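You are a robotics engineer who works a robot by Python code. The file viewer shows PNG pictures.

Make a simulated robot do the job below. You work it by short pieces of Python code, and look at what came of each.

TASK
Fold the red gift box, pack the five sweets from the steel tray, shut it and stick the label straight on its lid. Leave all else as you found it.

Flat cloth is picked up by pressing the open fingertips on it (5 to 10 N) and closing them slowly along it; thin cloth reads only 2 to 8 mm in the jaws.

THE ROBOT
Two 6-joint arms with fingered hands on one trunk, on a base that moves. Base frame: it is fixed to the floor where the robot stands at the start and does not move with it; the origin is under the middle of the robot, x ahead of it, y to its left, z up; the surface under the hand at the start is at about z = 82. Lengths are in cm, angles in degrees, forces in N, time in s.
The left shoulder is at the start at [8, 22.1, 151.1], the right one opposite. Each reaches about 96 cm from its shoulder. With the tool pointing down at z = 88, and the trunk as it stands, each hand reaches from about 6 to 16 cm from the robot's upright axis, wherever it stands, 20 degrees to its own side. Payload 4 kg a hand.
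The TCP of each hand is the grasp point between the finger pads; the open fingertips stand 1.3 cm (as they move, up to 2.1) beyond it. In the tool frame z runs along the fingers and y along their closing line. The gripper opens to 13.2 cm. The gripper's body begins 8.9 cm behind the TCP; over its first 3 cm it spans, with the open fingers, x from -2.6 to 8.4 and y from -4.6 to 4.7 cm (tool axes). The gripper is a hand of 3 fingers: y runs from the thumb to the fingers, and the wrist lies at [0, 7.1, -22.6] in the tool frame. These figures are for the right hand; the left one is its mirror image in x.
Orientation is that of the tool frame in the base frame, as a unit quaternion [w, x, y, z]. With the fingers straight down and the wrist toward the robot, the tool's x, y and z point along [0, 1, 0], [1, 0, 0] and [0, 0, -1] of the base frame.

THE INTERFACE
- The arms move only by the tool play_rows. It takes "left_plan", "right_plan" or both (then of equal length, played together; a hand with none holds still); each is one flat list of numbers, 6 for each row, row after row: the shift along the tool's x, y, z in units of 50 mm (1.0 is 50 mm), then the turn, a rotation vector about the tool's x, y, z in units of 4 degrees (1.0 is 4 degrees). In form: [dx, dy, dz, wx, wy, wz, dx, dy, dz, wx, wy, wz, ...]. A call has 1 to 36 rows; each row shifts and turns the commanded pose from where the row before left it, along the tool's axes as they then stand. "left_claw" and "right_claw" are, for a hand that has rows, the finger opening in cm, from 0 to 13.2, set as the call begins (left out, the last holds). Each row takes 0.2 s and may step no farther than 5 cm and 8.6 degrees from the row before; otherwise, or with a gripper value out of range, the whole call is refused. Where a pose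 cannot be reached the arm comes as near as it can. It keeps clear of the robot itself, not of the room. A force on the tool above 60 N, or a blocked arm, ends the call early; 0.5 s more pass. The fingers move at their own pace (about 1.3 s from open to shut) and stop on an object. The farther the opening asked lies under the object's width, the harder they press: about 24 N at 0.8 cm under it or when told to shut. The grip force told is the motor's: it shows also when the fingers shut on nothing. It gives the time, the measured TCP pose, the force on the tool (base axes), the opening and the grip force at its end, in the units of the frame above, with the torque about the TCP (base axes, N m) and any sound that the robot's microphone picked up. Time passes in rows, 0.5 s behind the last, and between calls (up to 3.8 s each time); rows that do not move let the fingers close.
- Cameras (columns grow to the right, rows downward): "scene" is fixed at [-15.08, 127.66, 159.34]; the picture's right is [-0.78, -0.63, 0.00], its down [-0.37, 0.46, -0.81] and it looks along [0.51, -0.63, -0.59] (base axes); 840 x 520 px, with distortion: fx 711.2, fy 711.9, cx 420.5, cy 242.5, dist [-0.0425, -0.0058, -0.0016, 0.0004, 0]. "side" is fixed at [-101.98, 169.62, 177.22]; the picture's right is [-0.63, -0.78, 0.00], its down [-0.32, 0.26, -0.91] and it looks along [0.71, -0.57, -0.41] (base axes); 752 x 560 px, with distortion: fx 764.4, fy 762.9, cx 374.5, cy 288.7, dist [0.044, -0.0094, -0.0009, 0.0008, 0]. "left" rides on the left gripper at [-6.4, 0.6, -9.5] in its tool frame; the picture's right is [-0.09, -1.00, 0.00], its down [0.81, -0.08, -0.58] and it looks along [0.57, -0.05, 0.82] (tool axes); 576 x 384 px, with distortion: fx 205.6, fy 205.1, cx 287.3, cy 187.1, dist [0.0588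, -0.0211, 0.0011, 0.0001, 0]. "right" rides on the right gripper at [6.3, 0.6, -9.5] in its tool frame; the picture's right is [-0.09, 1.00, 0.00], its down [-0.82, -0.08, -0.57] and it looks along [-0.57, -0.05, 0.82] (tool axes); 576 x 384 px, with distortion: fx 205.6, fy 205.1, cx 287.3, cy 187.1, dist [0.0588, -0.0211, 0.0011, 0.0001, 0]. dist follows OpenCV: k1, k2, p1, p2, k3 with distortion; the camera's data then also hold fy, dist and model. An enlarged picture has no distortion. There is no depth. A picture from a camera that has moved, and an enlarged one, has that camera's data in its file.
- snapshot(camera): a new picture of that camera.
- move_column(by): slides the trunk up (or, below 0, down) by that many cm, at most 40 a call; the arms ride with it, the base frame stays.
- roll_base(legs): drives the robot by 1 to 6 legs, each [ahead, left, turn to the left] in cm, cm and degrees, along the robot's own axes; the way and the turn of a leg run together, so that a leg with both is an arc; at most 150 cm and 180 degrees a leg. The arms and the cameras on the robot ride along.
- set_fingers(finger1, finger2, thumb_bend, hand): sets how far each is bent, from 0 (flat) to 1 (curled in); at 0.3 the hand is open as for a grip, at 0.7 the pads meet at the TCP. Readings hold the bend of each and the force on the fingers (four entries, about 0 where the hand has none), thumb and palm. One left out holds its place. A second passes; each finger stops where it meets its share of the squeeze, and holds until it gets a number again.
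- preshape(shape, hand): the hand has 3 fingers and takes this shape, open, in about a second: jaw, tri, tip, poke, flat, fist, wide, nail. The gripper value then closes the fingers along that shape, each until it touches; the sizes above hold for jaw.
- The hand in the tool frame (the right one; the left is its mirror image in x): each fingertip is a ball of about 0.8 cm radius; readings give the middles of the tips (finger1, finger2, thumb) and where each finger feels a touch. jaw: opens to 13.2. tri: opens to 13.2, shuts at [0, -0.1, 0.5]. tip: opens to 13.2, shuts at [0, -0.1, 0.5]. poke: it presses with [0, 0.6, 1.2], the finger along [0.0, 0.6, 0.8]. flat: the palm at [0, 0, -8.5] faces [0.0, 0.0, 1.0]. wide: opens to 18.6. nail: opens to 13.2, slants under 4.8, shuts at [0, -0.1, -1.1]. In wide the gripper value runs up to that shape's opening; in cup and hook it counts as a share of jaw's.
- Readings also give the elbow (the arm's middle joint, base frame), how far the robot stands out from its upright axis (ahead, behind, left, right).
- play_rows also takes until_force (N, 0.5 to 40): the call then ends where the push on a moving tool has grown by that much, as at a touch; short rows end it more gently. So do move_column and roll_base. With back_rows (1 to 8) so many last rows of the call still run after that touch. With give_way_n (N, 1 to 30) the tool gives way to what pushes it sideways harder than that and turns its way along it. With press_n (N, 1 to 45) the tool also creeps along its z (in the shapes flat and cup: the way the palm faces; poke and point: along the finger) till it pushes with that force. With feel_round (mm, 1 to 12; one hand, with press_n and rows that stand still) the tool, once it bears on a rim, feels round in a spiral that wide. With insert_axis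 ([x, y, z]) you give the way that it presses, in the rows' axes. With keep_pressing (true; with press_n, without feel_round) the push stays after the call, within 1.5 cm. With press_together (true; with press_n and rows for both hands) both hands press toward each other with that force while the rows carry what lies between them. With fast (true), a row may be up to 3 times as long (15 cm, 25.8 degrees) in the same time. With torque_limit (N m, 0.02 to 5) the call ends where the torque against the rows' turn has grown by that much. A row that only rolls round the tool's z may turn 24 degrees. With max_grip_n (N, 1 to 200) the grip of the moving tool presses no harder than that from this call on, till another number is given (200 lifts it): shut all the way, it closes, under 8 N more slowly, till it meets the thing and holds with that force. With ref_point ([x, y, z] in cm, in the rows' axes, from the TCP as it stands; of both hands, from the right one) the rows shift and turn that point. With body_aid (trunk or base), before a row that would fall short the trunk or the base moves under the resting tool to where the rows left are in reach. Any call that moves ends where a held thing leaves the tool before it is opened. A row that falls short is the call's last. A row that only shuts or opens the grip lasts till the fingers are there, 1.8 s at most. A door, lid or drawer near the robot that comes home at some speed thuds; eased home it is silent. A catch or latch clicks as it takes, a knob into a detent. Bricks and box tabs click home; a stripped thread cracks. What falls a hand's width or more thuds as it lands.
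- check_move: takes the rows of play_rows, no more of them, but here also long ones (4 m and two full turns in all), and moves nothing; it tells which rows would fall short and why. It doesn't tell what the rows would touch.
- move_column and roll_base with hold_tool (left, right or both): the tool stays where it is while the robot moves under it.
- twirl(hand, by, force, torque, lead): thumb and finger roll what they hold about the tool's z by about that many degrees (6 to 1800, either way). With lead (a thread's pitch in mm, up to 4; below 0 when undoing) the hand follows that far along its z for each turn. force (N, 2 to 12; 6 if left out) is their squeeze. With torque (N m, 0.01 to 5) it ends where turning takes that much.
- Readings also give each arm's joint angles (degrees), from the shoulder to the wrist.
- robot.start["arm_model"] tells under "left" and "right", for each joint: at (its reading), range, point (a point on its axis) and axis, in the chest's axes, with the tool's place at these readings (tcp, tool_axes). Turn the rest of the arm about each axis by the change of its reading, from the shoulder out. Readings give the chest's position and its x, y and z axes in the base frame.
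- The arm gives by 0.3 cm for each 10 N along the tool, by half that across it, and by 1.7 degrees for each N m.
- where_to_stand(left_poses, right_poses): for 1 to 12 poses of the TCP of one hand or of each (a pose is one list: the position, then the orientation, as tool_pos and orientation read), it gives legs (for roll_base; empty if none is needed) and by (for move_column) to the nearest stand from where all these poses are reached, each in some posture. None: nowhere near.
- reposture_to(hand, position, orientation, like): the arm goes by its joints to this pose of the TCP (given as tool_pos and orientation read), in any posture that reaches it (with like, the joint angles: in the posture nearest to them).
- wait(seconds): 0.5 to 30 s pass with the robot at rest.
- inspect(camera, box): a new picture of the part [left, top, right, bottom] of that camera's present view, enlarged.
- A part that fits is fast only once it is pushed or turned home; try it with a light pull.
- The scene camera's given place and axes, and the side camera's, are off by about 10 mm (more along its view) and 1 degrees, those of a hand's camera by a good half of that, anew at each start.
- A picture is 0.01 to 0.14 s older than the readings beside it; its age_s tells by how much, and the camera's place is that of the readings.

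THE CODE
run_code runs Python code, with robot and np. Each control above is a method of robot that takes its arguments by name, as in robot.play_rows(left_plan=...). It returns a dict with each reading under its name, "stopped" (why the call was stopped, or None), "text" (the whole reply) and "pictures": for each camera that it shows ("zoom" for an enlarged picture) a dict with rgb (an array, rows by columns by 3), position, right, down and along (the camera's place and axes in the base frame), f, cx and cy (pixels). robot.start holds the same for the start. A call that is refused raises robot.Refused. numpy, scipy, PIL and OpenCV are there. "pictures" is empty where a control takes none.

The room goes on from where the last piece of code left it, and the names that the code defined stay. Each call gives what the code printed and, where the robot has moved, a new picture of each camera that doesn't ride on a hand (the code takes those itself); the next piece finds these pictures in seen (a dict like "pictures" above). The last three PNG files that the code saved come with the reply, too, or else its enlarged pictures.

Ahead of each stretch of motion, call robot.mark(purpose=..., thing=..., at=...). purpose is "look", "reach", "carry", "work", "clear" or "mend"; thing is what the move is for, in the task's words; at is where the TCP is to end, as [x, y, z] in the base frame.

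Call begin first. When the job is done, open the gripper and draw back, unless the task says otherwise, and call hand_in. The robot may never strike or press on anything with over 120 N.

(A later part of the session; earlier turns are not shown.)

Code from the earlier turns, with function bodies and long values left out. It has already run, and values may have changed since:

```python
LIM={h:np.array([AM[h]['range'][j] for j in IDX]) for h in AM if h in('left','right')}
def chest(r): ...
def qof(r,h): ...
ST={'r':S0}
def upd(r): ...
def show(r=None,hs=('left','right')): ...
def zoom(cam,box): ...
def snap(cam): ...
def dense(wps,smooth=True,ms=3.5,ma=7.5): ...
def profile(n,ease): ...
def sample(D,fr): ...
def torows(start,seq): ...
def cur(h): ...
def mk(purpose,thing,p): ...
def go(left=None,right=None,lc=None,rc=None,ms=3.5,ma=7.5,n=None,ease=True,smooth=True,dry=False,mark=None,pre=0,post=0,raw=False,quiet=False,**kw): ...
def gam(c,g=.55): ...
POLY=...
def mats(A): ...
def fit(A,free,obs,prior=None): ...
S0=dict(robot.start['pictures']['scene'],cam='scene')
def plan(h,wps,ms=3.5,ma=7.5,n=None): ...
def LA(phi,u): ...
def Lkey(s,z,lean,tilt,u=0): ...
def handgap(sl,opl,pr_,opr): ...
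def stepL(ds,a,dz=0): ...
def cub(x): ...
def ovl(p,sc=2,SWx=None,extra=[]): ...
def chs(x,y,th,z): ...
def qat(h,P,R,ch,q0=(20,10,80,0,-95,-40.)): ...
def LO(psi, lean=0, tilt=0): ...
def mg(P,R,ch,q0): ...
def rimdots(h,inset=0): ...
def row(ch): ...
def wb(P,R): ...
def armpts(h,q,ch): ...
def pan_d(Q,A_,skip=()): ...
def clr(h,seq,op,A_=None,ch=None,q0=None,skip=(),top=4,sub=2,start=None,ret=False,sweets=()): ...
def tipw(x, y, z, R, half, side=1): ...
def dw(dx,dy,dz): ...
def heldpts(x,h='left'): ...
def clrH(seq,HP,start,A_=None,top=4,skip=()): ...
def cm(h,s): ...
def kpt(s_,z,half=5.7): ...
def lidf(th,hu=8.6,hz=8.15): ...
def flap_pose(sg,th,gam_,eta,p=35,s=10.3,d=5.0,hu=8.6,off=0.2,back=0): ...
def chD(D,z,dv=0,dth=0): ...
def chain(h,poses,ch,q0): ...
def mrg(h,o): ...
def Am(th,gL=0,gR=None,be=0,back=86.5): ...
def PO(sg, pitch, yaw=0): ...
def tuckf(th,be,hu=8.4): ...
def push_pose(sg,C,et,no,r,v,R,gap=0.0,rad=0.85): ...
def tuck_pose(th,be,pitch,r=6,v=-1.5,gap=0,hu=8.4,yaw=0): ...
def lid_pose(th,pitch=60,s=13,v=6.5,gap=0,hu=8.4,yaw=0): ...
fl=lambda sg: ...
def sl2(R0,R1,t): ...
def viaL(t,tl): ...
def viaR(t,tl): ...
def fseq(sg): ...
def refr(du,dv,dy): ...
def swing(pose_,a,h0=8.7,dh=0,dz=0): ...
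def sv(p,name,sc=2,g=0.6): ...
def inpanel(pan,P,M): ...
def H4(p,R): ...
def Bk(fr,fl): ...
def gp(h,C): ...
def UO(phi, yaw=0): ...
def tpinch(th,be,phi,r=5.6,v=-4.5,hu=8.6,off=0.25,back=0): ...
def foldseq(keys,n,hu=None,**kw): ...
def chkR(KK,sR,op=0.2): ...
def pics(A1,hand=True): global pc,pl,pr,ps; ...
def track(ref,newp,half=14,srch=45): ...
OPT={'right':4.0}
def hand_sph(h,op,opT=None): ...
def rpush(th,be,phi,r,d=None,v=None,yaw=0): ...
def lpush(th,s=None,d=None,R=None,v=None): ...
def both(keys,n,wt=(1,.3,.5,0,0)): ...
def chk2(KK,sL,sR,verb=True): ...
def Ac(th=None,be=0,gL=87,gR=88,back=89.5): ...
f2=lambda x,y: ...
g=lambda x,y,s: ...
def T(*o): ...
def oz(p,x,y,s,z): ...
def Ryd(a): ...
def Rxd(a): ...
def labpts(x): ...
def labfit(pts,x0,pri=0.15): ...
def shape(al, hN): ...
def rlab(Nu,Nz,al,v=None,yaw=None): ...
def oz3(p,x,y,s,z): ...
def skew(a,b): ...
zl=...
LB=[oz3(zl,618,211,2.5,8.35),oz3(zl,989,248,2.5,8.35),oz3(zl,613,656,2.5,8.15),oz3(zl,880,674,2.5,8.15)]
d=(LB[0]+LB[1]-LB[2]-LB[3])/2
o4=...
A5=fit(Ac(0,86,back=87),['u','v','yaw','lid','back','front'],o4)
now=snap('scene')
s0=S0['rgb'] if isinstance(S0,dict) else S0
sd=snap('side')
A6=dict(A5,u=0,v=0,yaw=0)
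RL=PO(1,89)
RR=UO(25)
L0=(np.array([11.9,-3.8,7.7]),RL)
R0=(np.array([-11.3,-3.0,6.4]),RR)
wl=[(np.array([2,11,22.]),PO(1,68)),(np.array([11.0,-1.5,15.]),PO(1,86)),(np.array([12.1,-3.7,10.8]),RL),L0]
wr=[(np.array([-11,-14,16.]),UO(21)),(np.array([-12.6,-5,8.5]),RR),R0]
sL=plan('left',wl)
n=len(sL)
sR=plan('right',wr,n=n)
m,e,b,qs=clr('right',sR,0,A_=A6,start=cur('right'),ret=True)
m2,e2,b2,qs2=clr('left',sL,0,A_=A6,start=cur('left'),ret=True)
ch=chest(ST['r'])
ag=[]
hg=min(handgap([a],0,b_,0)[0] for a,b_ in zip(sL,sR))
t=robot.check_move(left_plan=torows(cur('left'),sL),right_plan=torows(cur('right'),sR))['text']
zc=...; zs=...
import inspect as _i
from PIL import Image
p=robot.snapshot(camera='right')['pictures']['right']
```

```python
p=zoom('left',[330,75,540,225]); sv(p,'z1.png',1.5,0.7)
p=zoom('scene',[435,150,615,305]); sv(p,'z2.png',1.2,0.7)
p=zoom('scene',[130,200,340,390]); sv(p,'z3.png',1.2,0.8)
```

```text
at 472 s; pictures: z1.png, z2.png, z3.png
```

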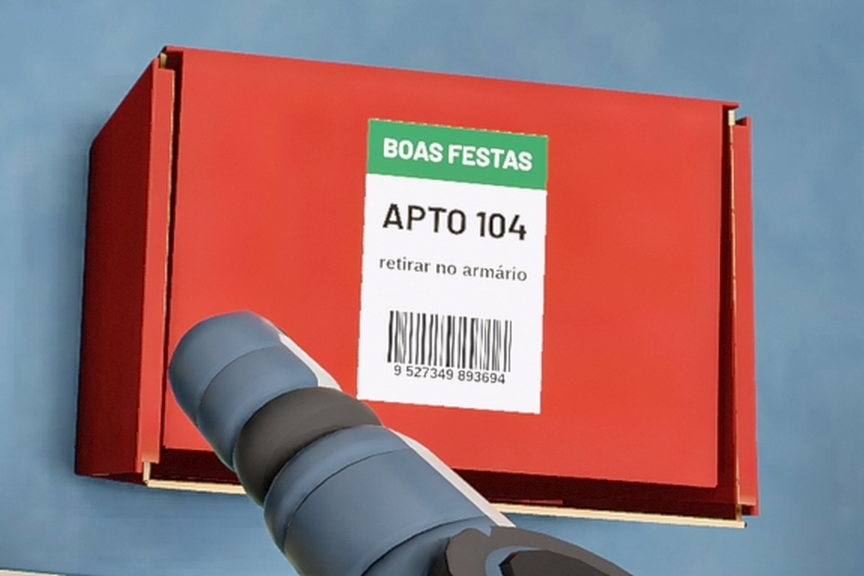

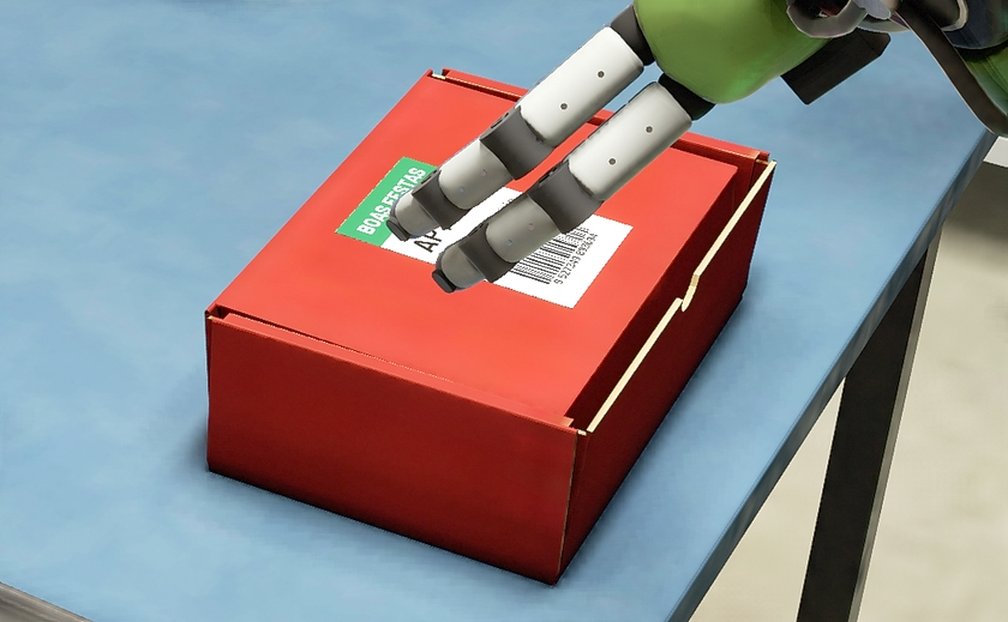

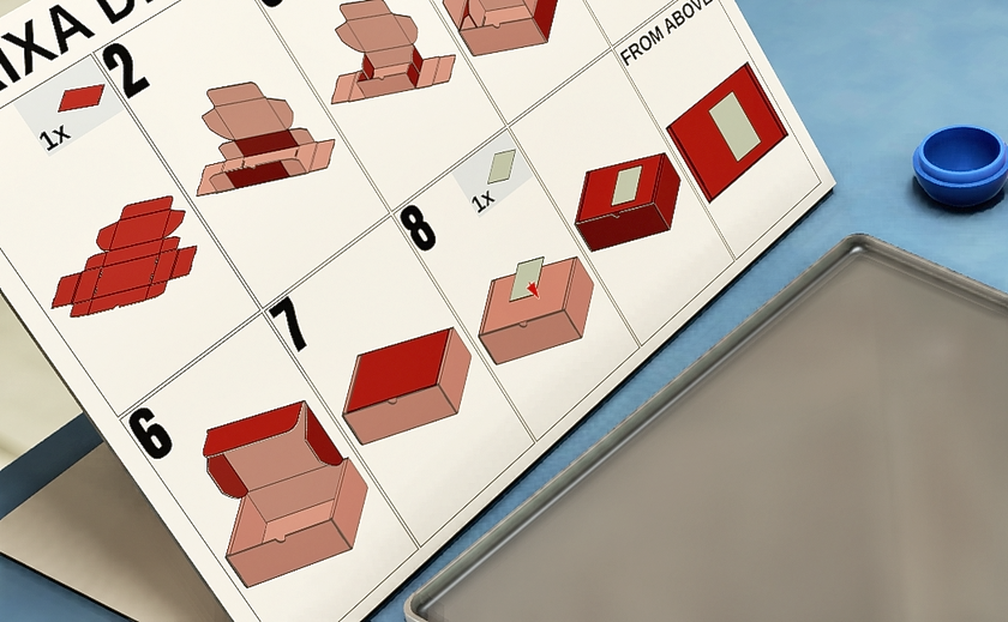

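```python
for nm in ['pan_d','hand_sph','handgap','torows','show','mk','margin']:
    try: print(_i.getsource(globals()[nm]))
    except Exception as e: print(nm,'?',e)
print(cur('left'),cur('right'))
print(qof(ST['r'],'left'),qof(ST['r'],'right'))
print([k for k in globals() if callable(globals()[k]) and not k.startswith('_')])
```

```text
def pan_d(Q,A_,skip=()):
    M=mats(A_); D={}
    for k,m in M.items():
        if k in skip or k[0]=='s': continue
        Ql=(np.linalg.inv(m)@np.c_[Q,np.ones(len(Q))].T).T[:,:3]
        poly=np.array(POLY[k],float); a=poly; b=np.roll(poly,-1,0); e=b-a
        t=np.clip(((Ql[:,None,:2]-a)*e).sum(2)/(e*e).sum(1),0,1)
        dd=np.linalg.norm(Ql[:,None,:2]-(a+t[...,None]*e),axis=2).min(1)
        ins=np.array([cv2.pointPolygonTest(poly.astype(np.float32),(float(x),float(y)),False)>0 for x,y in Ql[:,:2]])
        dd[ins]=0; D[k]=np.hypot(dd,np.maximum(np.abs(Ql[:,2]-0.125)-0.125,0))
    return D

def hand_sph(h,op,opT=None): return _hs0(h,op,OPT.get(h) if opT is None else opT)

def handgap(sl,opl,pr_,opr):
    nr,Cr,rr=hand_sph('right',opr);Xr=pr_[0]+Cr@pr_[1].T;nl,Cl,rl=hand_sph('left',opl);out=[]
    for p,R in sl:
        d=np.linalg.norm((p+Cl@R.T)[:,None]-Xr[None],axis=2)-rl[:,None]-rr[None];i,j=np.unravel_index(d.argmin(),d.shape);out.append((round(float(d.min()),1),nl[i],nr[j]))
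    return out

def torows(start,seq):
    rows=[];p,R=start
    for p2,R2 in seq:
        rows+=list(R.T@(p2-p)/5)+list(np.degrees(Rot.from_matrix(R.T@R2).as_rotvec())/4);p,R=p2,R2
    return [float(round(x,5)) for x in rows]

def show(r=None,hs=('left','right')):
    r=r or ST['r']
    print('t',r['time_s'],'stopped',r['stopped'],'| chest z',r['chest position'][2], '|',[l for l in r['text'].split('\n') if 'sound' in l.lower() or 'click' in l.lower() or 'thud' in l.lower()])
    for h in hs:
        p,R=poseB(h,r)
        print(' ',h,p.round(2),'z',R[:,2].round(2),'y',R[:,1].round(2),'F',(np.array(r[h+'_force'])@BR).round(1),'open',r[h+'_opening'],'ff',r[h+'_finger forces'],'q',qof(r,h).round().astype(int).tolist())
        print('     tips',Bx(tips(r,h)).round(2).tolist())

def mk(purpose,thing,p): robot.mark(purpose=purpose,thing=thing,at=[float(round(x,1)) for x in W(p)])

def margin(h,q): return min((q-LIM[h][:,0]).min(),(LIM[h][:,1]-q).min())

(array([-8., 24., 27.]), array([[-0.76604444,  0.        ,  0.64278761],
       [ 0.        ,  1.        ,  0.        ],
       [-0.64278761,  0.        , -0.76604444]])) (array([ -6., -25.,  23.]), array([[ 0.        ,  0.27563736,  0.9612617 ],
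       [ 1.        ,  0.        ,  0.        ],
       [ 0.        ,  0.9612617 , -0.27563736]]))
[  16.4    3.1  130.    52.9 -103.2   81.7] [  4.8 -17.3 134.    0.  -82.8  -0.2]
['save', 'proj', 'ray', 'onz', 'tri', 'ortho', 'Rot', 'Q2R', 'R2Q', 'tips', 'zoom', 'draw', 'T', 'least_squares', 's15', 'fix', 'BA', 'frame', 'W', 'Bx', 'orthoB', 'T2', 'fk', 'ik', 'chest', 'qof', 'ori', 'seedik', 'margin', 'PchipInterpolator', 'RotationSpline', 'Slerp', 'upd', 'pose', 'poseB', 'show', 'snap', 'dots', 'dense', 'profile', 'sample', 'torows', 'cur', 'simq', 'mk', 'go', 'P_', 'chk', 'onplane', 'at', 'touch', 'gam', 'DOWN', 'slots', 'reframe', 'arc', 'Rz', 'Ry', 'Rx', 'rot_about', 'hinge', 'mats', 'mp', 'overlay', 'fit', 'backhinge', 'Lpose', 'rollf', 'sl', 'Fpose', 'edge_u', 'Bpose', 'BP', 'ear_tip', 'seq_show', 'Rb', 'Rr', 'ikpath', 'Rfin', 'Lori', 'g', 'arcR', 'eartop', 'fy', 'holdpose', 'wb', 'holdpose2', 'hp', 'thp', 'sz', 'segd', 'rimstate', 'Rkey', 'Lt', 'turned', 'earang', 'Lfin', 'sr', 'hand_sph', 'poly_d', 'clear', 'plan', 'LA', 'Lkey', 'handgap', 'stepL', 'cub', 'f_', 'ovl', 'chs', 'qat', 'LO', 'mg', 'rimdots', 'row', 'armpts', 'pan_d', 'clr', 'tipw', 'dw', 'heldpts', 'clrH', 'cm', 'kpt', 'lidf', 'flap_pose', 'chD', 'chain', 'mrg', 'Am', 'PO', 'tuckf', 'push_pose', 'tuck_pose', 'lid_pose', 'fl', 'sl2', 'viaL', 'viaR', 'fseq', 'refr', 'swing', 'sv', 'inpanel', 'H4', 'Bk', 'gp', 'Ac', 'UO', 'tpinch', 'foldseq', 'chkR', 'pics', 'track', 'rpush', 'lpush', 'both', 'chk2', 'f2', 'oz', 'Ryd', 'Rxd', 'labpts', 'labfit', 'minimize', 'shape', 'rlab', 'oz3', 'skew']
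at 472 s; pictures: none, as the robot has not moved
```

```python
M=mats(A6)
for k in ['front','back','lid','tuck']:
    P=np.array(POLY[k],float); Q=(M[k]@np.c_[P,np.zeros(len(P)),np.ones(len(P))].T).T[:,:3]
    print(k,Q.min(0).round(2),Q.max(0).round(2))
print(OPT)
def contact_u(h,R,v,z,u0,sg,op=0.0):
    nm,S,rad=hand_sph(h,op)
    for u in np.arange(u0,u0+sg*8,sg*0.02):
        Q=np.array([u,v,z])+S@R.T; D=pan_d(Q,A6)
        k,(d,j)=min(((k,((d-rad).min(),int((d-rad).argmin()))) for k,d in D.items()),key=lambda a:a[1][0])
        if d<=0: return round(u,2),k,nm[j],Q[j].round(2)
for pitch in (65,70,75,80):
  for v in (0,2):
    R=PO(1,pitch); z=7.9
    c=contact_u('left',R,v,z,13,-1)
    u=c[0]+1.0
    wps=[(np.array([2,14,20.]),PO(1,(50+pitch)/2+4)),(np.array([u+0.3,v+1,13.]),R),(np.array([u,v,z]),R)]
    s=plan('left',wps)
    m,e,b,qs=clr('left',s,0.0,A_=A6,start=cur('left'),ret=True)
    print(pitch,v,c,len(s),round(m),round(e,2),b[:2],qs[-1].round())
```

```text
front [ -8.87 -12.33   0.12] [-8.27 12.33  8.14]
back [  8.27 -12.33   0.11] [ 9.   12.33  8.13]
lid [ -7.07 -11.6    8.05] [ 8.87 11.6   8.27]
tuck [ -7.61 -11.1    0.49] [-7.2  11.1   7.93]
{}
65 0 (np.float64(11.52), 'back', 'fmid', array([9.9 , 2.6 , 8.53])) 13 12 0.01 [('back', (0.9, 'fmid', 12.5)), ('lid', (1.0, 'fmid', 12.5))] [-16.  34.  56.  39. -63.  83.]
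65 2 (np.float64(11.52), 'back', 'fmid', array([9.9 , 4.6 , 8.53])) 13 12 0.0 [('back', (0.9, 'fmid', 12.5)), ('lid', (1.0, 'fmid', 12.5))] [-14.  33.  57.  40. -65.  82.]
70 0 (np.float64(11.4), 'back', 'fmid', array([9.84, 2.6 , 8.66])) 13 12 0.01 [('back', (0.9, 'fmid', 12.5)), ('lid', (1.0, 'fmid', 12.5))] [-16.  37.  51.  39. -66.  85.]
70 2 (np.float64(11.4), 'back', 'fmid', array([9.84, 4.6 , 8.66])) 13 12 0.01 [('back', (0.9, 'fmid', 12.5)), ('lid', (1.0, 'fmid', 12.5))] [-14.  37.  53.  40. -68.  84.]
75 0 (np.float64(11.22), 'back', 'fmid', array([9.74, 2.6 , 8.8 ])) 13 12 0.01 [('back', (0.9, 'fmid', 12.5)), ('lid', (0.9, 'fmid', 12.5))] [-16.  42.  45.  40. -69.  87.]
75 2 (np.float64(11.22), 'back', 'fmid', array([9.74, 4.6 , 8.8 ])) 13 12 0.01 [('back', (0.9, 'fmid', 12.5)), ('lid', (0.9, 'fmid', 12.5))] [-14.  41.  47.  40. -70.  86.]
80 0 (np.float64(11.18), 'back', 'ftip', array([9.93, 1.72, 8.1 ])) 13 12 0.01 [('back', (0.9, 'fmid', 12.5)), ('lid', (1.0, 'fmid', 12.5))] [-15.  47.  35.  40. -70.  87.]
80 2 (np.float64(11.18), 'back', 'ftip', array([9.93, 3.72, 8.1 ])) 13 12 0.01 [('back', (0.9, 'fmid', 12.5)), ('lid', (1.0, 'fmid', 12.5))] [-13.  46.  38.  40. -72.  86.]
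at 472 s; pictures: none, as the robot has not moved
```

```python
RL=PO(1,80); 
for v in (-2,-3):
    c=contact_u('left',RL,v,7.7,13,-1); u=c[0]+0.9
    wps=[(np.array([2,13,20.]),PO(1,68)),(np.array([u+0.3,v+1,13.]),RL),(np.array([u,v,7.7]),RL)]
    s=plan('left',wps); m,e,b,qs=clr('left',s,0.0,A_=A6,start=cur('left'),ret=True)
    print('L',v,c,len(s),round(m),round(e,2),b[:2],qs[-1].round())
print(LIM['right'])
for phi in (16,25,35):
  for yaw in (0,15):
    R=UO(phi,yaw); v=-4; z=6.8
    c=contact_u('right',R,v,z,-14,1); u=c[0]-0.9
    wps=[(np.array([-8,-15,18.]),UO((16+phi)/2,yaw/2)),(np.array([u-0.3,v-2,11.5]),R),(np.array([u,v,z]),R)]
    s=plan('right',wps); m,e,b,qs=clr('right',s,0.0,A_=A6,start=cur('right'),ret=True)
    print('R',phi,yaw,c,len(s),round(m),round(e,2),b[:3],qs[-1].round(),qs[:,1].min().round())
```

```text
L -2 (np.float64(11.2), 'back', 'fmid', array([9.8 , 0.6 , 8.72])) 14 12 0.01 [('back', (0.8, 'fmid', 13.5)), ('lid', (0.9, 'fmid', 13.5))] [-17.  49.  32.  41. -67.  87.]
L -3 (np.float64(11.2), 'back', 'fmid', array([ 9.8 , -0.4 ,  8.72])) 14 12 0.0 [('back', (0.8, 'fmid', 13.5)), ('lid', (0.9, 'fmid', 13.5))] [-18.  50.  30.  41. -66.  87.]
[[-107.  107.]
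 [ -66.  124.]
 [   2.  147.]
 [-164.  164.]
 [-115.  115.]
 [-172.  172.]]
R 16 0 (np.float64(-10.34), 'front', 'ftip', array([-9.7, -5.2,  7.5])) 10 4 0.0 [('front', (0.9, 'ftip', 9.5)), ('tuck', (2.5, 'ftip', 9.5)), ('lid', (2.7, 'ftip', 9.5))] [-42. -14. 104. -26. -67.  52.] -19.0
R 16 15 (np.float64(-10.62), 'front', 'ftip', array([-9.69, -4.99,  7.5 ])) 10 1 0.01 [('front', (0.9, 'ftip', 9.5)), ('tuck', (2.5, 'ftip', 9.5)), ('lid', (2.7, 'ftip', 9.5))] [-34. -19. 108. -15. -58.  28.] -22.0
R 25 0 (np.float64(-10.42), 'front', 'ftip', array([-9.68, -5.2 ,  7.39])) 10 5 0.0 [('front', (0.9, 'ftip', 9.5)), ('tuck', (2.5, 'ftip', 9.5)), ('lid', (2.7, 'ftip', 9.5))] [-39. -12. 107. -17. -77.  45.] -18.0
R 25 15 (np.float64(-10.72), 'front', 'ftip', array([-9.69, -4.97,  7.39])) 10 4 0.01 [('front', (0.9, 'ftip', 9.5)), ('tuck', (2.5, 'ftip', 9.5)), ('lid', (2.7, 'ftip', 9.5))] [-32. -16. 110.  -9. -71.  23.] -19.0
R 35 0 (np.float64(-10.52), 'front', 'ftip', array([-9.69, -5.2 ,  7.26])) 10 6 0.0 [('front', (0.9, 'ftip', 9.5)), ('tuck', (2.5, 'ftip', 9.5)), ('lid', (2.7, 'ftip', 9.5))] [-36.  -9. 108. -10. -88.  40.] -17.0
R 35 15 (np.float64(-10.8), 'front', 'ftip', array([-9.69, -4.94,  7.26])) 10 6 0.0 [('front', (0.9, 'ftip', 9.5)), ('tuck', (2.5, 'ftip', 9.5)), ('lid', (2.7, 'ftip', 9.5))] [-30. -12. 111.  -5. -85.  19.] -17.0
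at 472 s; pictures: none, as the robot has not moved
```

```python
print(np.array(POLY['front']).round(2).tolist())
RL=PO(1,80); RR=UO(35,0)
cL=contact_u('left',RL,-2.6,7.6,13,-1); cR=contact_u('right',RR,-2.6,6.2,-14,1); print(cL,cR)
pL=np.array([cL[0]+0.9,-2.6,7.6]); pR=np.array([cR[0]-0.9,-2.6,6.2])
n=15
sL=plan('left',[(np.array([2,13,20.]),PO(1,68)),(pL+[0.3,1,5.4],RL),(pL,RL)],n=n)
sR=plan('right',[(np.array([-8,-15,18.]),UO(27,0)),(pR+[-0.3,-2,5.0],RR),(pR,RR)],n=n)
ok=True
for h,s in(('left',sL),('right',sR)):
    m,e,b,qs=clr(h,s,0.0,A_=A6,start=cur(h),ret=True); print(h,round(m),round(e,2),b[:3]); ok&=m>=4 and e<0.1 and b[0][1][0]>0.6
    m,e,b,qs=clr(h,s[:8],9.0,A_=A6,start=cur(h),ret=True); print('  open',b[:2]); ok&=b[0][1][0]>1.5
gaps=[handgap([a],3.0,b_,3.0)[0][0] for a,b_ in zip(sL,sR)]; print(gaps); ok&=min(gaps)>4
t=robot.check_move(left_plan=torows(cur('left'),sL),right_plan=torows(cur('right'),sR))['text']; print(t)
print(ok)
if ok and 'short' not in t.replace('none would fall short','').replace('No row would fall short','').replace('no row would fall short',''):
    r=go(left=sL,right=sR,lc=0.0,rc=0.0,raw=True,mark=('mend','red gift box: square its leaning front and back walls','left'))
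    p=zoom('scene',[425,140,635,315]); sv(p,'z2.png',1.2,0.7)
```

```text
[[-8.15, -12.33], [-16.2, -12.33], [-16.2, -1.05], [-15.45, -0.74], [-15.15, 0.0], [-15.45, 0.74], [-16.2, 1.05], [-16.2, 12.33], [-8.15, 12.33]]
(np.float64(11.26), 'back', 'fmid', array([9.86, 0.  , 8.62])) (np.float64(-10.46), 'front', 'ftip', array([-9.63, -3.8 ,  6.66]))
left 12 0.01 [('back', (0.8, 'fmid', 14.5)), ('lid', (0.9, 'fmid', 14.5)), ('dustR', (5.3, 'tprox', 14.5))]
  open [('outL', (8.0, 'ftip', 7.5)), ('inL', (8.0, 'ftip', 7.5))]
right 6 0.01 [('front', (0.9, 'ftip', 14.5)), ('tuck', (2.4, 'ftip', 14.5)), ('lid', (2.7, 'ftip', 14.5))]
  open [('front', (3.2, 'ttip', 7.0)), ('feR', (3.5, 'ttip', 7.0))]
[33.0, 29.6, 26.5, 23.8, 21.8, 20.2, 17.7, 16.2, 16.0, 16.7, 17.7, 18.7, 18.3, 17.8, 17.5]
every row is in reach
left fingertips at the last pose, as now bent (base frame): [[49.6, 34.5, 89.3], [47.3, 34.1, 88.9], [50.2, 23.7, 89.2]]
right fingertips at the last pose, as now bent (base frame): [[29.3, 27.0, 92.3], [29.6, 24.6, 92.3], [23.3, 24.8, 83.5]]
True
t 475.8 stopped None | chest z 142.94 | []
  left [12.24 -2.58  7.51] z [ 0.17  0.   -0.98] y [-0.  1. -0.] F [-0.4  0.2 -0.1] open 0.0 ff [0.1, 0.1, 0.0, 0.1, 0.0, 0.1] q [-18, 48, 34, 40, -67, 89]
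     tips [[13.54, -2.0, 7.24], [11.15, -1.93, 6.82], [12.33, -3.18, 7.09]]
  right [-11.29  -2.71   6.15] z [ 0.82 -0.   -0.57] y [ 0.57 -0.    0.82] F [ 0.4  0.1 -0.1] open 0.0 ff [0.0, 0.1, 0.0, 0.0, 0.0, 0.1] q [-38, -8, 107, -10, -88, 42]
     tips [[-10.38, -1.52, 6.56], [-10.47, -3.82, 6.29], [-11.27, -2.69, 5.5]]
at 476 s; pictures: scene, side, z2.png
```

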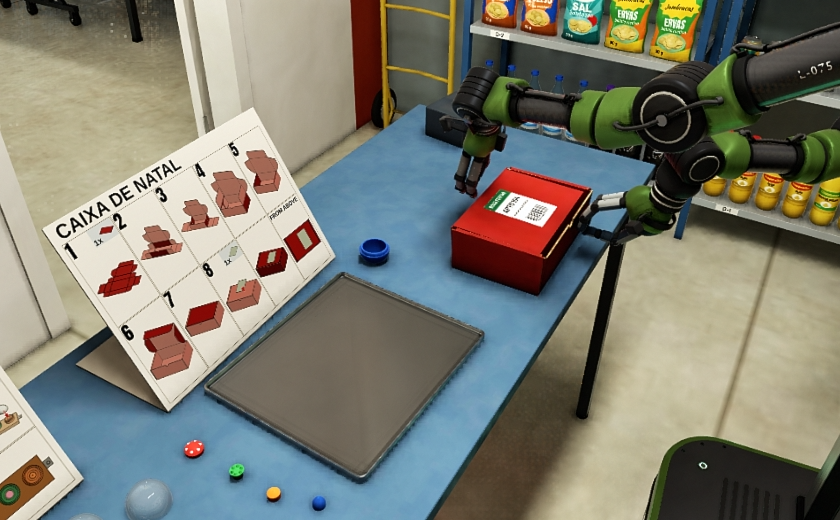

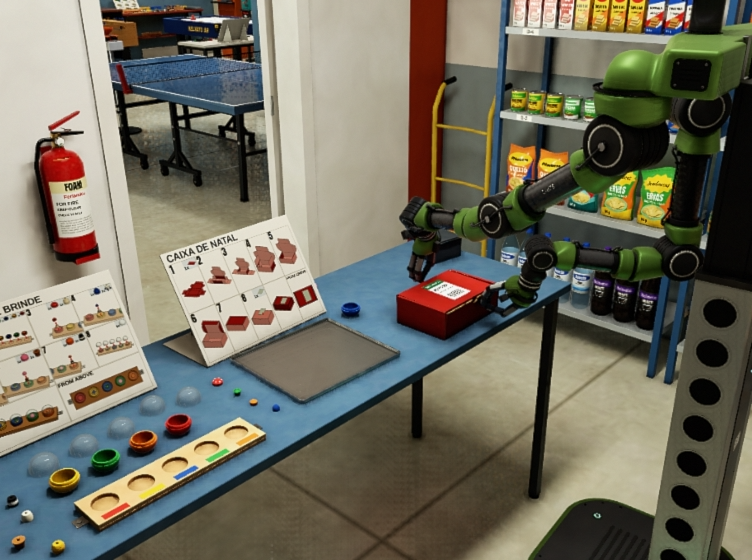

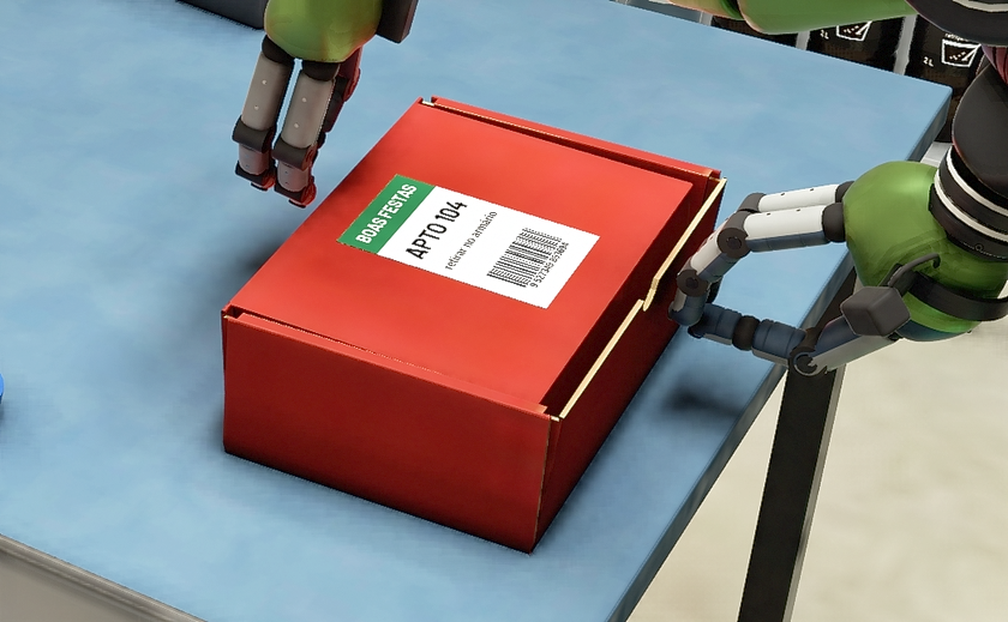

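```python
pl,Rl=cur('left'); pr,Rr_=cur('right')
fr=[0.2,0.42,0.58,0.7,0.8,0.88,0.95,1.0]
sL=[(pl+np.array([-1.95*f,0,0]),Rl) for f in fr]; sR=[(pr+np.array([1.6*f,0,0]),Rr_) for f in fr]
r=go(left=sL,right=sR,raw=True,post=1,until_force=12,mark=('work','red gift box: press its front and back walls upright','left'))
p=zoom('scene',[425,140,635,315]); sv(p,'z2.png',1.2,0.7)
p=snap('left'); sv(p,'z1.png',2,0.7)
```

```text
t 477.9 stopped None | chest z 142.94 | []
  left [10.56 -2.73  7.76] z [ 0.18 -0.   -0.98] y [-0.  1. -0.] F [ 4.4 -0.1 -1.3] open 0.0 ff [0.0, 3.6, 0.1, 0.1, 0.1, 0.0] q [-18, 42, 45, 39, -71, 92]
     tips [[11.72, -2.25, 7.55], [9.44, -2.4, 7.13], [10.65, -3.05, 7.53]]
  right [-9.82 -2.71  6.23] z [ 0.82 -0.   -0.57] y [ 0.57 -0.    0.82] F [-4.1 -0.1  1.7] open 0.0 ff [0.9, 0.1, 0.1, 0.0, 0.1, 0.1] q [-36, -6, 106, -10, -88, 40]
     tips [[-9.26, -1.49, 6.32], [-9.34, -3.91, 6.27], [-9.81, -2.66, 5.94]]
at 478 s; pictures: scene, side, z2.png, z1.png
```

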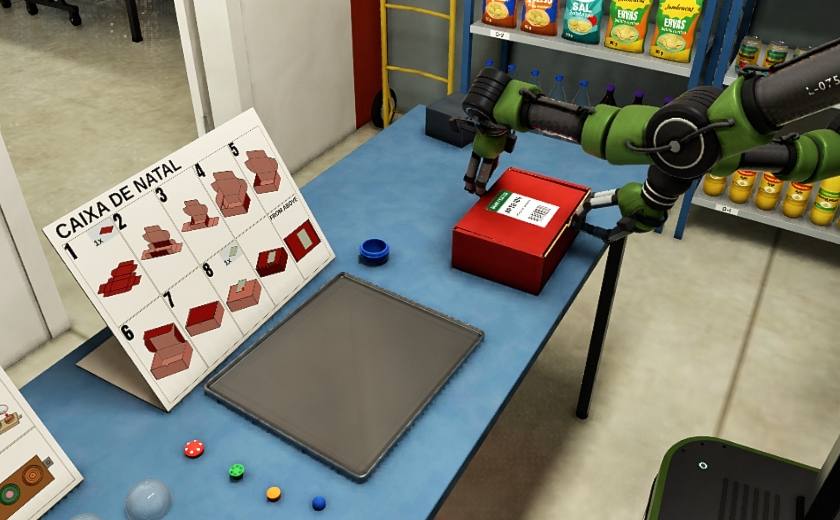

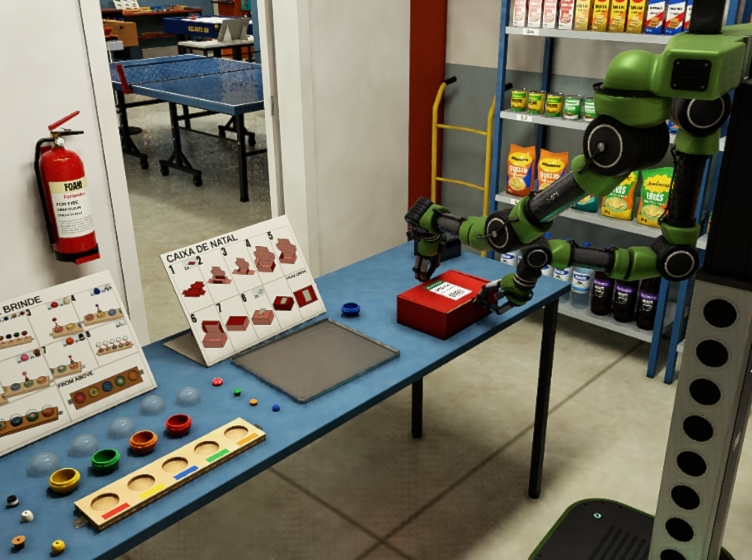

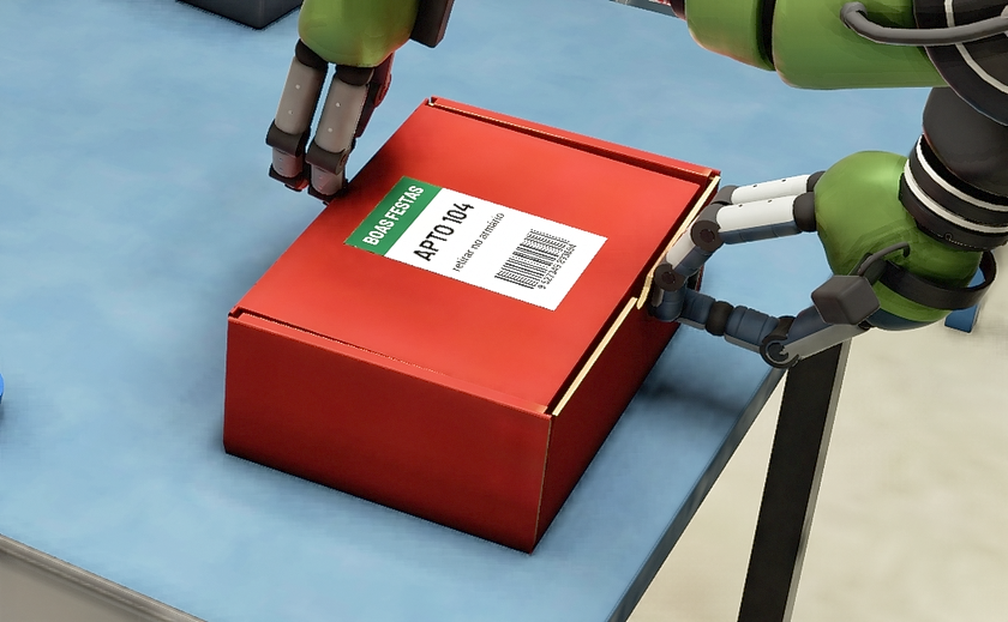

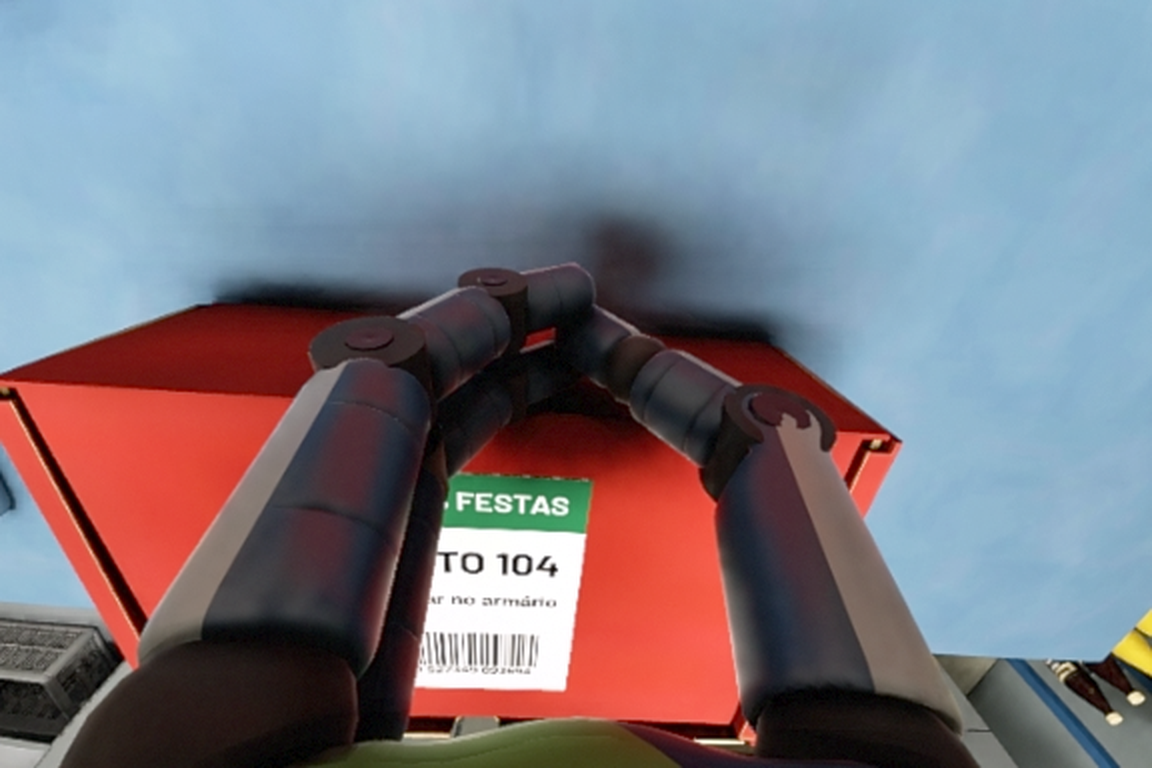

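```python
pl,Rl=cur('left'); pr,Rr_=cur('right')
fr=[0.3,0.6,0.85,1.0]
sL=[(pl+np.array([-0.5*f,0,0]),Rl) for f in fr]; sR=[(pr+np.array([0.5*f,0,0]),Rr_) for f in fr]
r=go(left=sL,right=sR,raw=True,post=1,until_force=8,mark=('work','red gift box: press its front and back walls upright','left'))
p=zoom('scene',[425,140,635,315]); sv(p,'z2.png',1.2,0.7)
```

```text
t 479.1 stopped None | chest z 142.94 | []
  left [10.14 -2.62  7.83] z [ 0.18 -0.   -0.98] y [ 0.  1. -0.] F [11.2  0.3 -0.6] open 0.0 ff [0.1, 10.0, 0.0, 0.1, 0.0, 0.0] q [-18, 41, 47, 39, -72, 93]
     tips [[11.31, -2.15, 7.63], [9.03, -2.29, 7.2], [10.23, -2.94, 7.6]]
  right [-9.61 -2.81  6.22] z [ 0.82 -0.   -0.58] y [ 0.58 -0.    0.82] F [-10.   -1.4   3. ] open 0.0 ff [2.1, 0.4, 0.1, 0.1, 0.0, 0.0] q [-36, -6, 105, -10, -88, 40]
     tips [[-9.22, -1.65, 6.33], [-9.15, -4.0, 6.15], [-9.58, -2.79, 5.9]]
at 479 s; pictures: scene, side, z2.png
```

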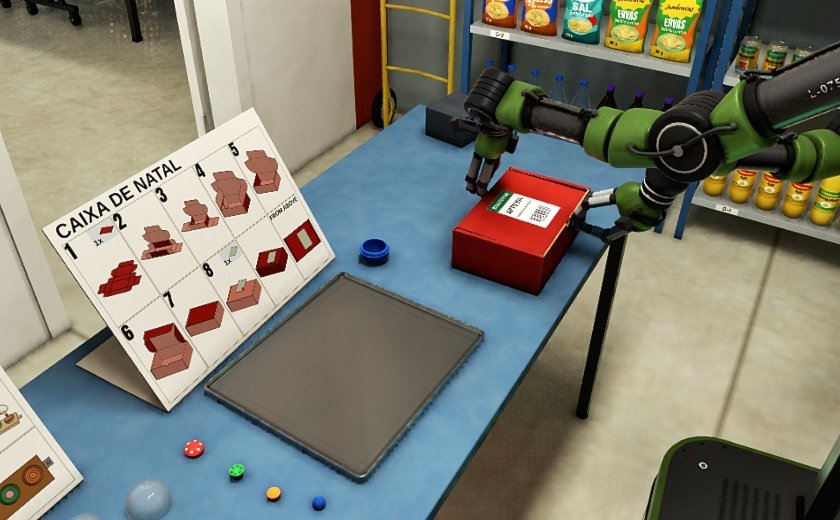

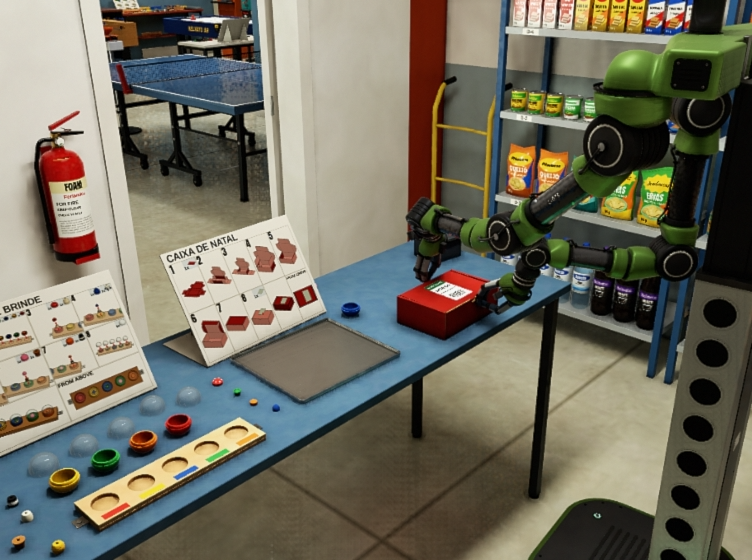

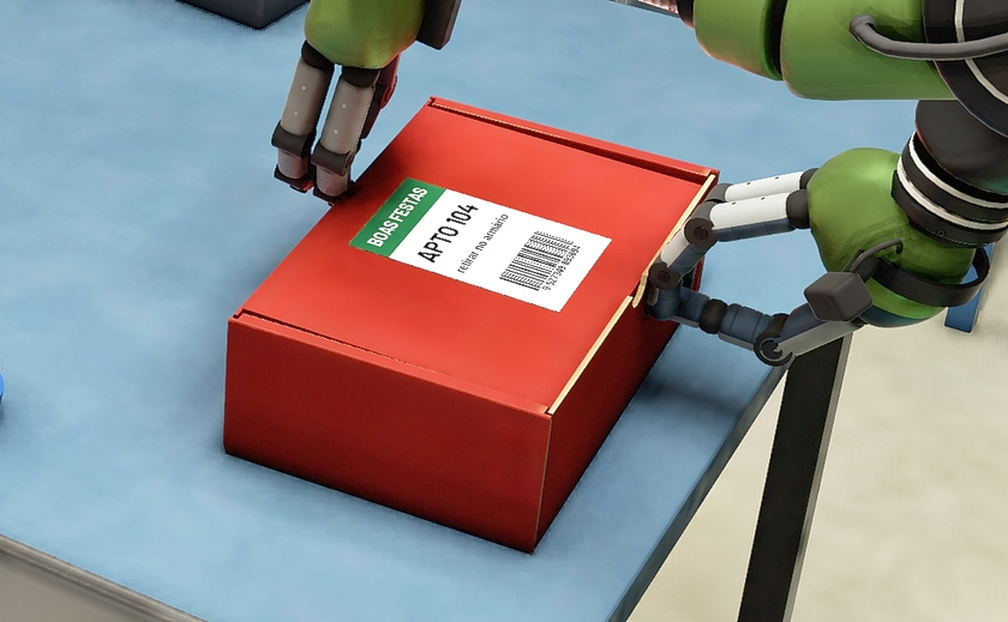

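```python
pl,Rl=cur('left'); pr,Rr_=cur('right')
dl=[[0.4,0,0],[1.0,0,0],[1.8,0,0.1],[2.6,0.1,0.8],[2.9,0.6,2.8],[2.7,1.6,5.6]]
dr=[[-0.4,0,0],[-1.0,0,0],[-1.7,0,0.1],[-2.3,-0.3,0.8],[-2.4,-1.6,2.8],[-2.1,-3.6,5.4]]
sL1=[(pl+np.array(d),Rl) for d in dl]; sR1=[(pr+np.array(d),Rr_) for d in dr]
def plan_from(st,wps,n):
    D=dense([st]+list(wps),True,3.5,7.5); return sample(D,profile(n,True)[0])
sL2=plan_from(sL1[-1],[(np.array([7,7,20.5]),PO(1,68)),(np.array([-6,22,27.]),PO(1,52))],12)
sR2=plan_from(sR1[-1],[(np.array([-9,-14,18.]),UO(30,0)),(np.array([-6,-25,23.]),UO(24,0))],12)
Aq=dict(A6); Aq.update(front=88,back=88,lid=92)
ok=True
for h,s1,s2 in(('left',sL1,sL2),('right',sR1,sR2)):
    m,e,b,qs=clr(h,s1[2:],0.0,A_=Aq,ret=True); print(h,round(m),round(e,2),b[:2]); ok&=m>=3 and e<0.1
    m,e,b,qs2=clr(h,s2[2:],9.0,A_=Aq,q0=qs[-1],ret=True); print('  open',round(m),round(e,2),b[:2]); ok&=m>=3 and e<0.1 and b[0][1][0]>1.5
    m,e,b,qs2=clr(h,[s1[-1]]+s2[:3],5.0,A_=Aq,q0=qs[-1],ret=True); print('  half',round(m),round(e,2),b[:2]); ok&=m>=3 and b[0][1][0]>1.0
t=robot.check_move(left_plan=torows(cur('left'),sL1+sL2),right_plan=torows(cur('right'),sR1+sR2))['text']; print(t.split('\n')[0],ok)
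if ok and t.startswith('every row is in reach'):
    mk('clear','red gift box',sL2[-1][0])
    r=go(left=sL1,right=sR1,raw=True)
    if not r['stopped']:
        r=go(left=sL2,right=sR2,lc=9.0,rc=9.0,raw=True)
    p=zoom('scene',[425,140,635,315]); sv(p,'z2.png',1.2,0.7)
    p=snap('left'); sv(p,'z1.png',2,0.7)
```

```text
left 31 0.01 [('back', (0.7, 'fmid', 0.0)), ('lid', (0.7, 'fmid', 0.0))]
  open 13 0.01 [('lid', (8.4, 'ftip', 0.0)), ('back', (8.5, 'ftip', 0.0))]
  half 28 0.0 [('back', (4.3, 'ftip', 0.0)), ('lid', (4.3, 'ftip', 0.0))]
right 13 0.0 [('front', (0.7, 'ftip', 0.0)), ('tuck', (1.5, 'ftip', 0.0))]
  open 10 0.01 [('front', (3.8, 'ttip', 0.0)), ('feR', (4.3, 'ttip', 0.5))]
  half 12 0.0 [('front', (3.4, 'ttip', 0.5)), ('tuck', (4.2, 'ttip', 1.5))]
every row is in reach True
t 481.0 stopped None | chest z 142.94 | []
  left [12.55 -1.03 13.29] z [ 0.17 -0.   -0.99] y [ 0.  1. -0.] F [ 0.4 -0.2 -0.2] open 0.0 ff [0.1, 0.1, 0.1, 0.0, 0.0, 0.0] q [-16, 45, 49, 38, -78, 95]
     tips [[13.71, -0.56, 13.08], [11.43, -0.7, 12.67], [12.64, -1.35, 13.06]]
  right [-11.39  -6.27  11.75] z [ 0.82 -0.   -0.58] y [ 0.58 -0.    0.82] F [0.5 0.2 0.2] open 0.0 ff [0.0, 0.0, 0.1, 0.0, 0.0, 0.0] q [-33, -10, 119, -9, -96, 35]
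     tips [[-10.76, -5.14, 11.88], [-10.88, -7.47, 11.79], [-11.31, -6.23, 11.47]]
t 484.0 stopped None | chest z 142.89 | []
  left [-5.82 21.95 26.91] z [ 0.61 -0.   -0.79] y [0. 1. 0.] F [-0.1  0.3  0. ] open 8.94 ff [0.1, 0.0, 0.1, 0.0, 0.1, 0.0] q [12, 6, 127, 50, -102, 85]
     tips [[-4.58, 27.26, 27.31], [-6.43, 27.28, 25.76], [-5.61, 16.56, 26.62]]
  right [ -6.07 -25.11  23.14] z [ 0.91  0.   -0.41] y [0.41 0.   0.91] F [ 0.7 -0.4 -0.6] open 9.03 ff [0.1, 0.1, 0.0, 0.1, 0.0, 0.0] q [5, -12, 135, 0, -96, -1]
     tips [[-3.37, -23.94, 27.7], [-3.37, -26.33, 27.65], [-7.94, -25.11, 18.02]]
at 484 s; pictures: scene, side, z2.png, z1.png
```

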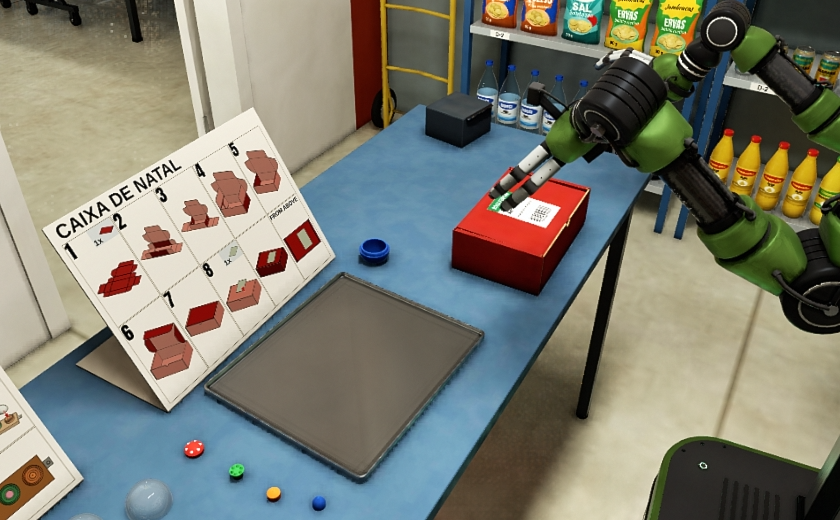

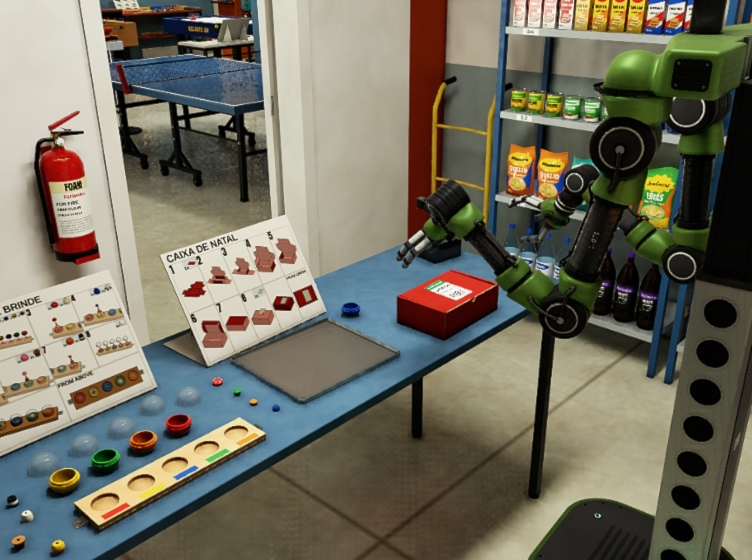

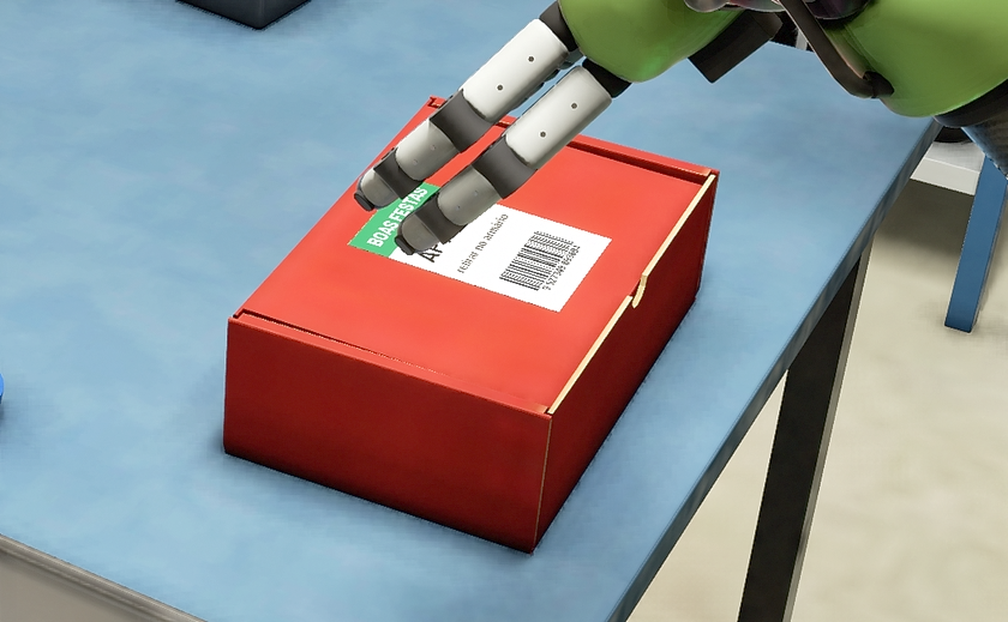

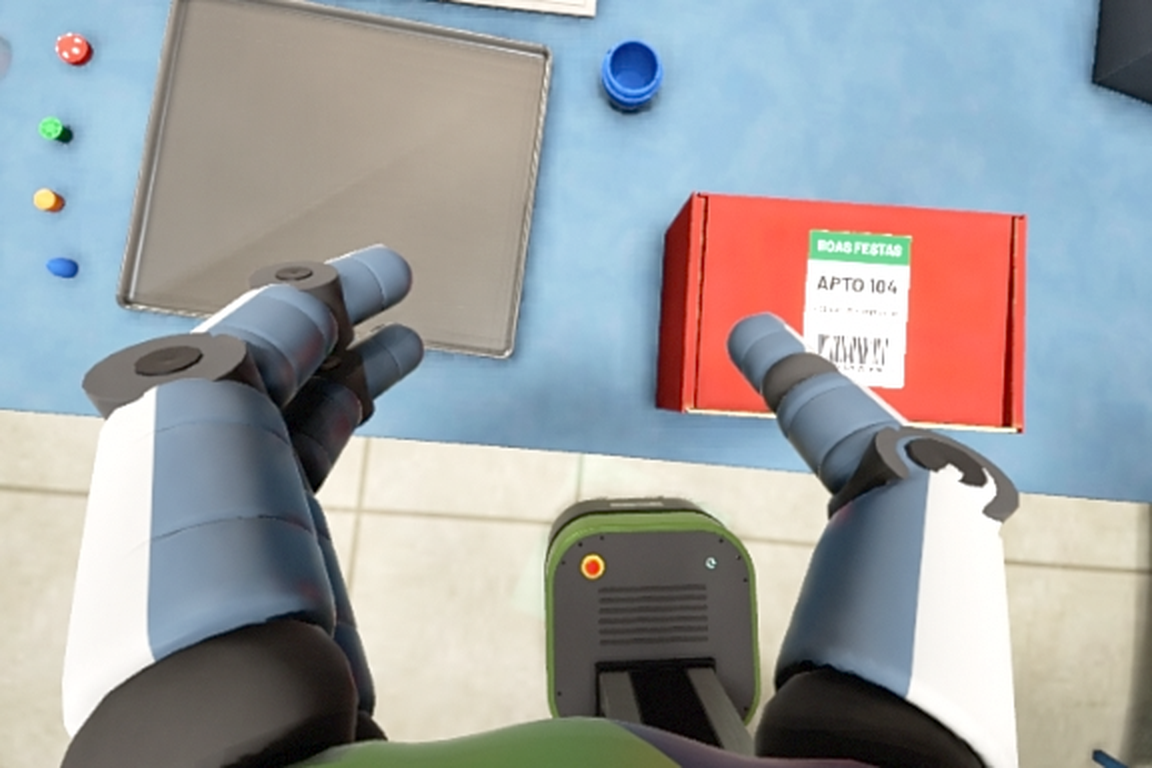

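```python
r=upd(robot.wait(seconds=3)); show(r)
p=zoom('left',[320,85,530,230]); sv(p,'z1.png',1.5,0.7)
p=zoom('side',[385,255,515,350]); sv(p,'z2.png',1.3,0.7)
```

```text
t 487.0 stopped None | chest z 142.89 | []
  left [-5.85 22.   26.94] z [ 0.61 -0.   -0.79] y [0. 1. 0.] F [0.  0.9 0.2] open 8.94 ff [0.0, 0.0, 0.0, 0.1, 0.0, 0.0] q [12, 6, 127, 50, -103, 85]
     tips [[-4.61, 27.3, 27.34], [-6.47, 27.32, 25.79], [-5.64, 16.61, 26.65]]
  right [ -6.09 -25.1   23.15] z [ 0.91  0.   -0.41] y [0.41 0.   0.91] F [-0.1  0.  -0.2] open 9.03 ff [0.1, 0.1, 0.0, 0.0, 0.0, 0.0] q [5, -12, 135, 0, -96, -1]
     tips [[-3.4, -23.92, 27.71], [-3.4, -26.31, 27.66], [-7.97, -25.1, 18.03]]
at 487 s; pictures: scene, side, z1.png, z2.png
```

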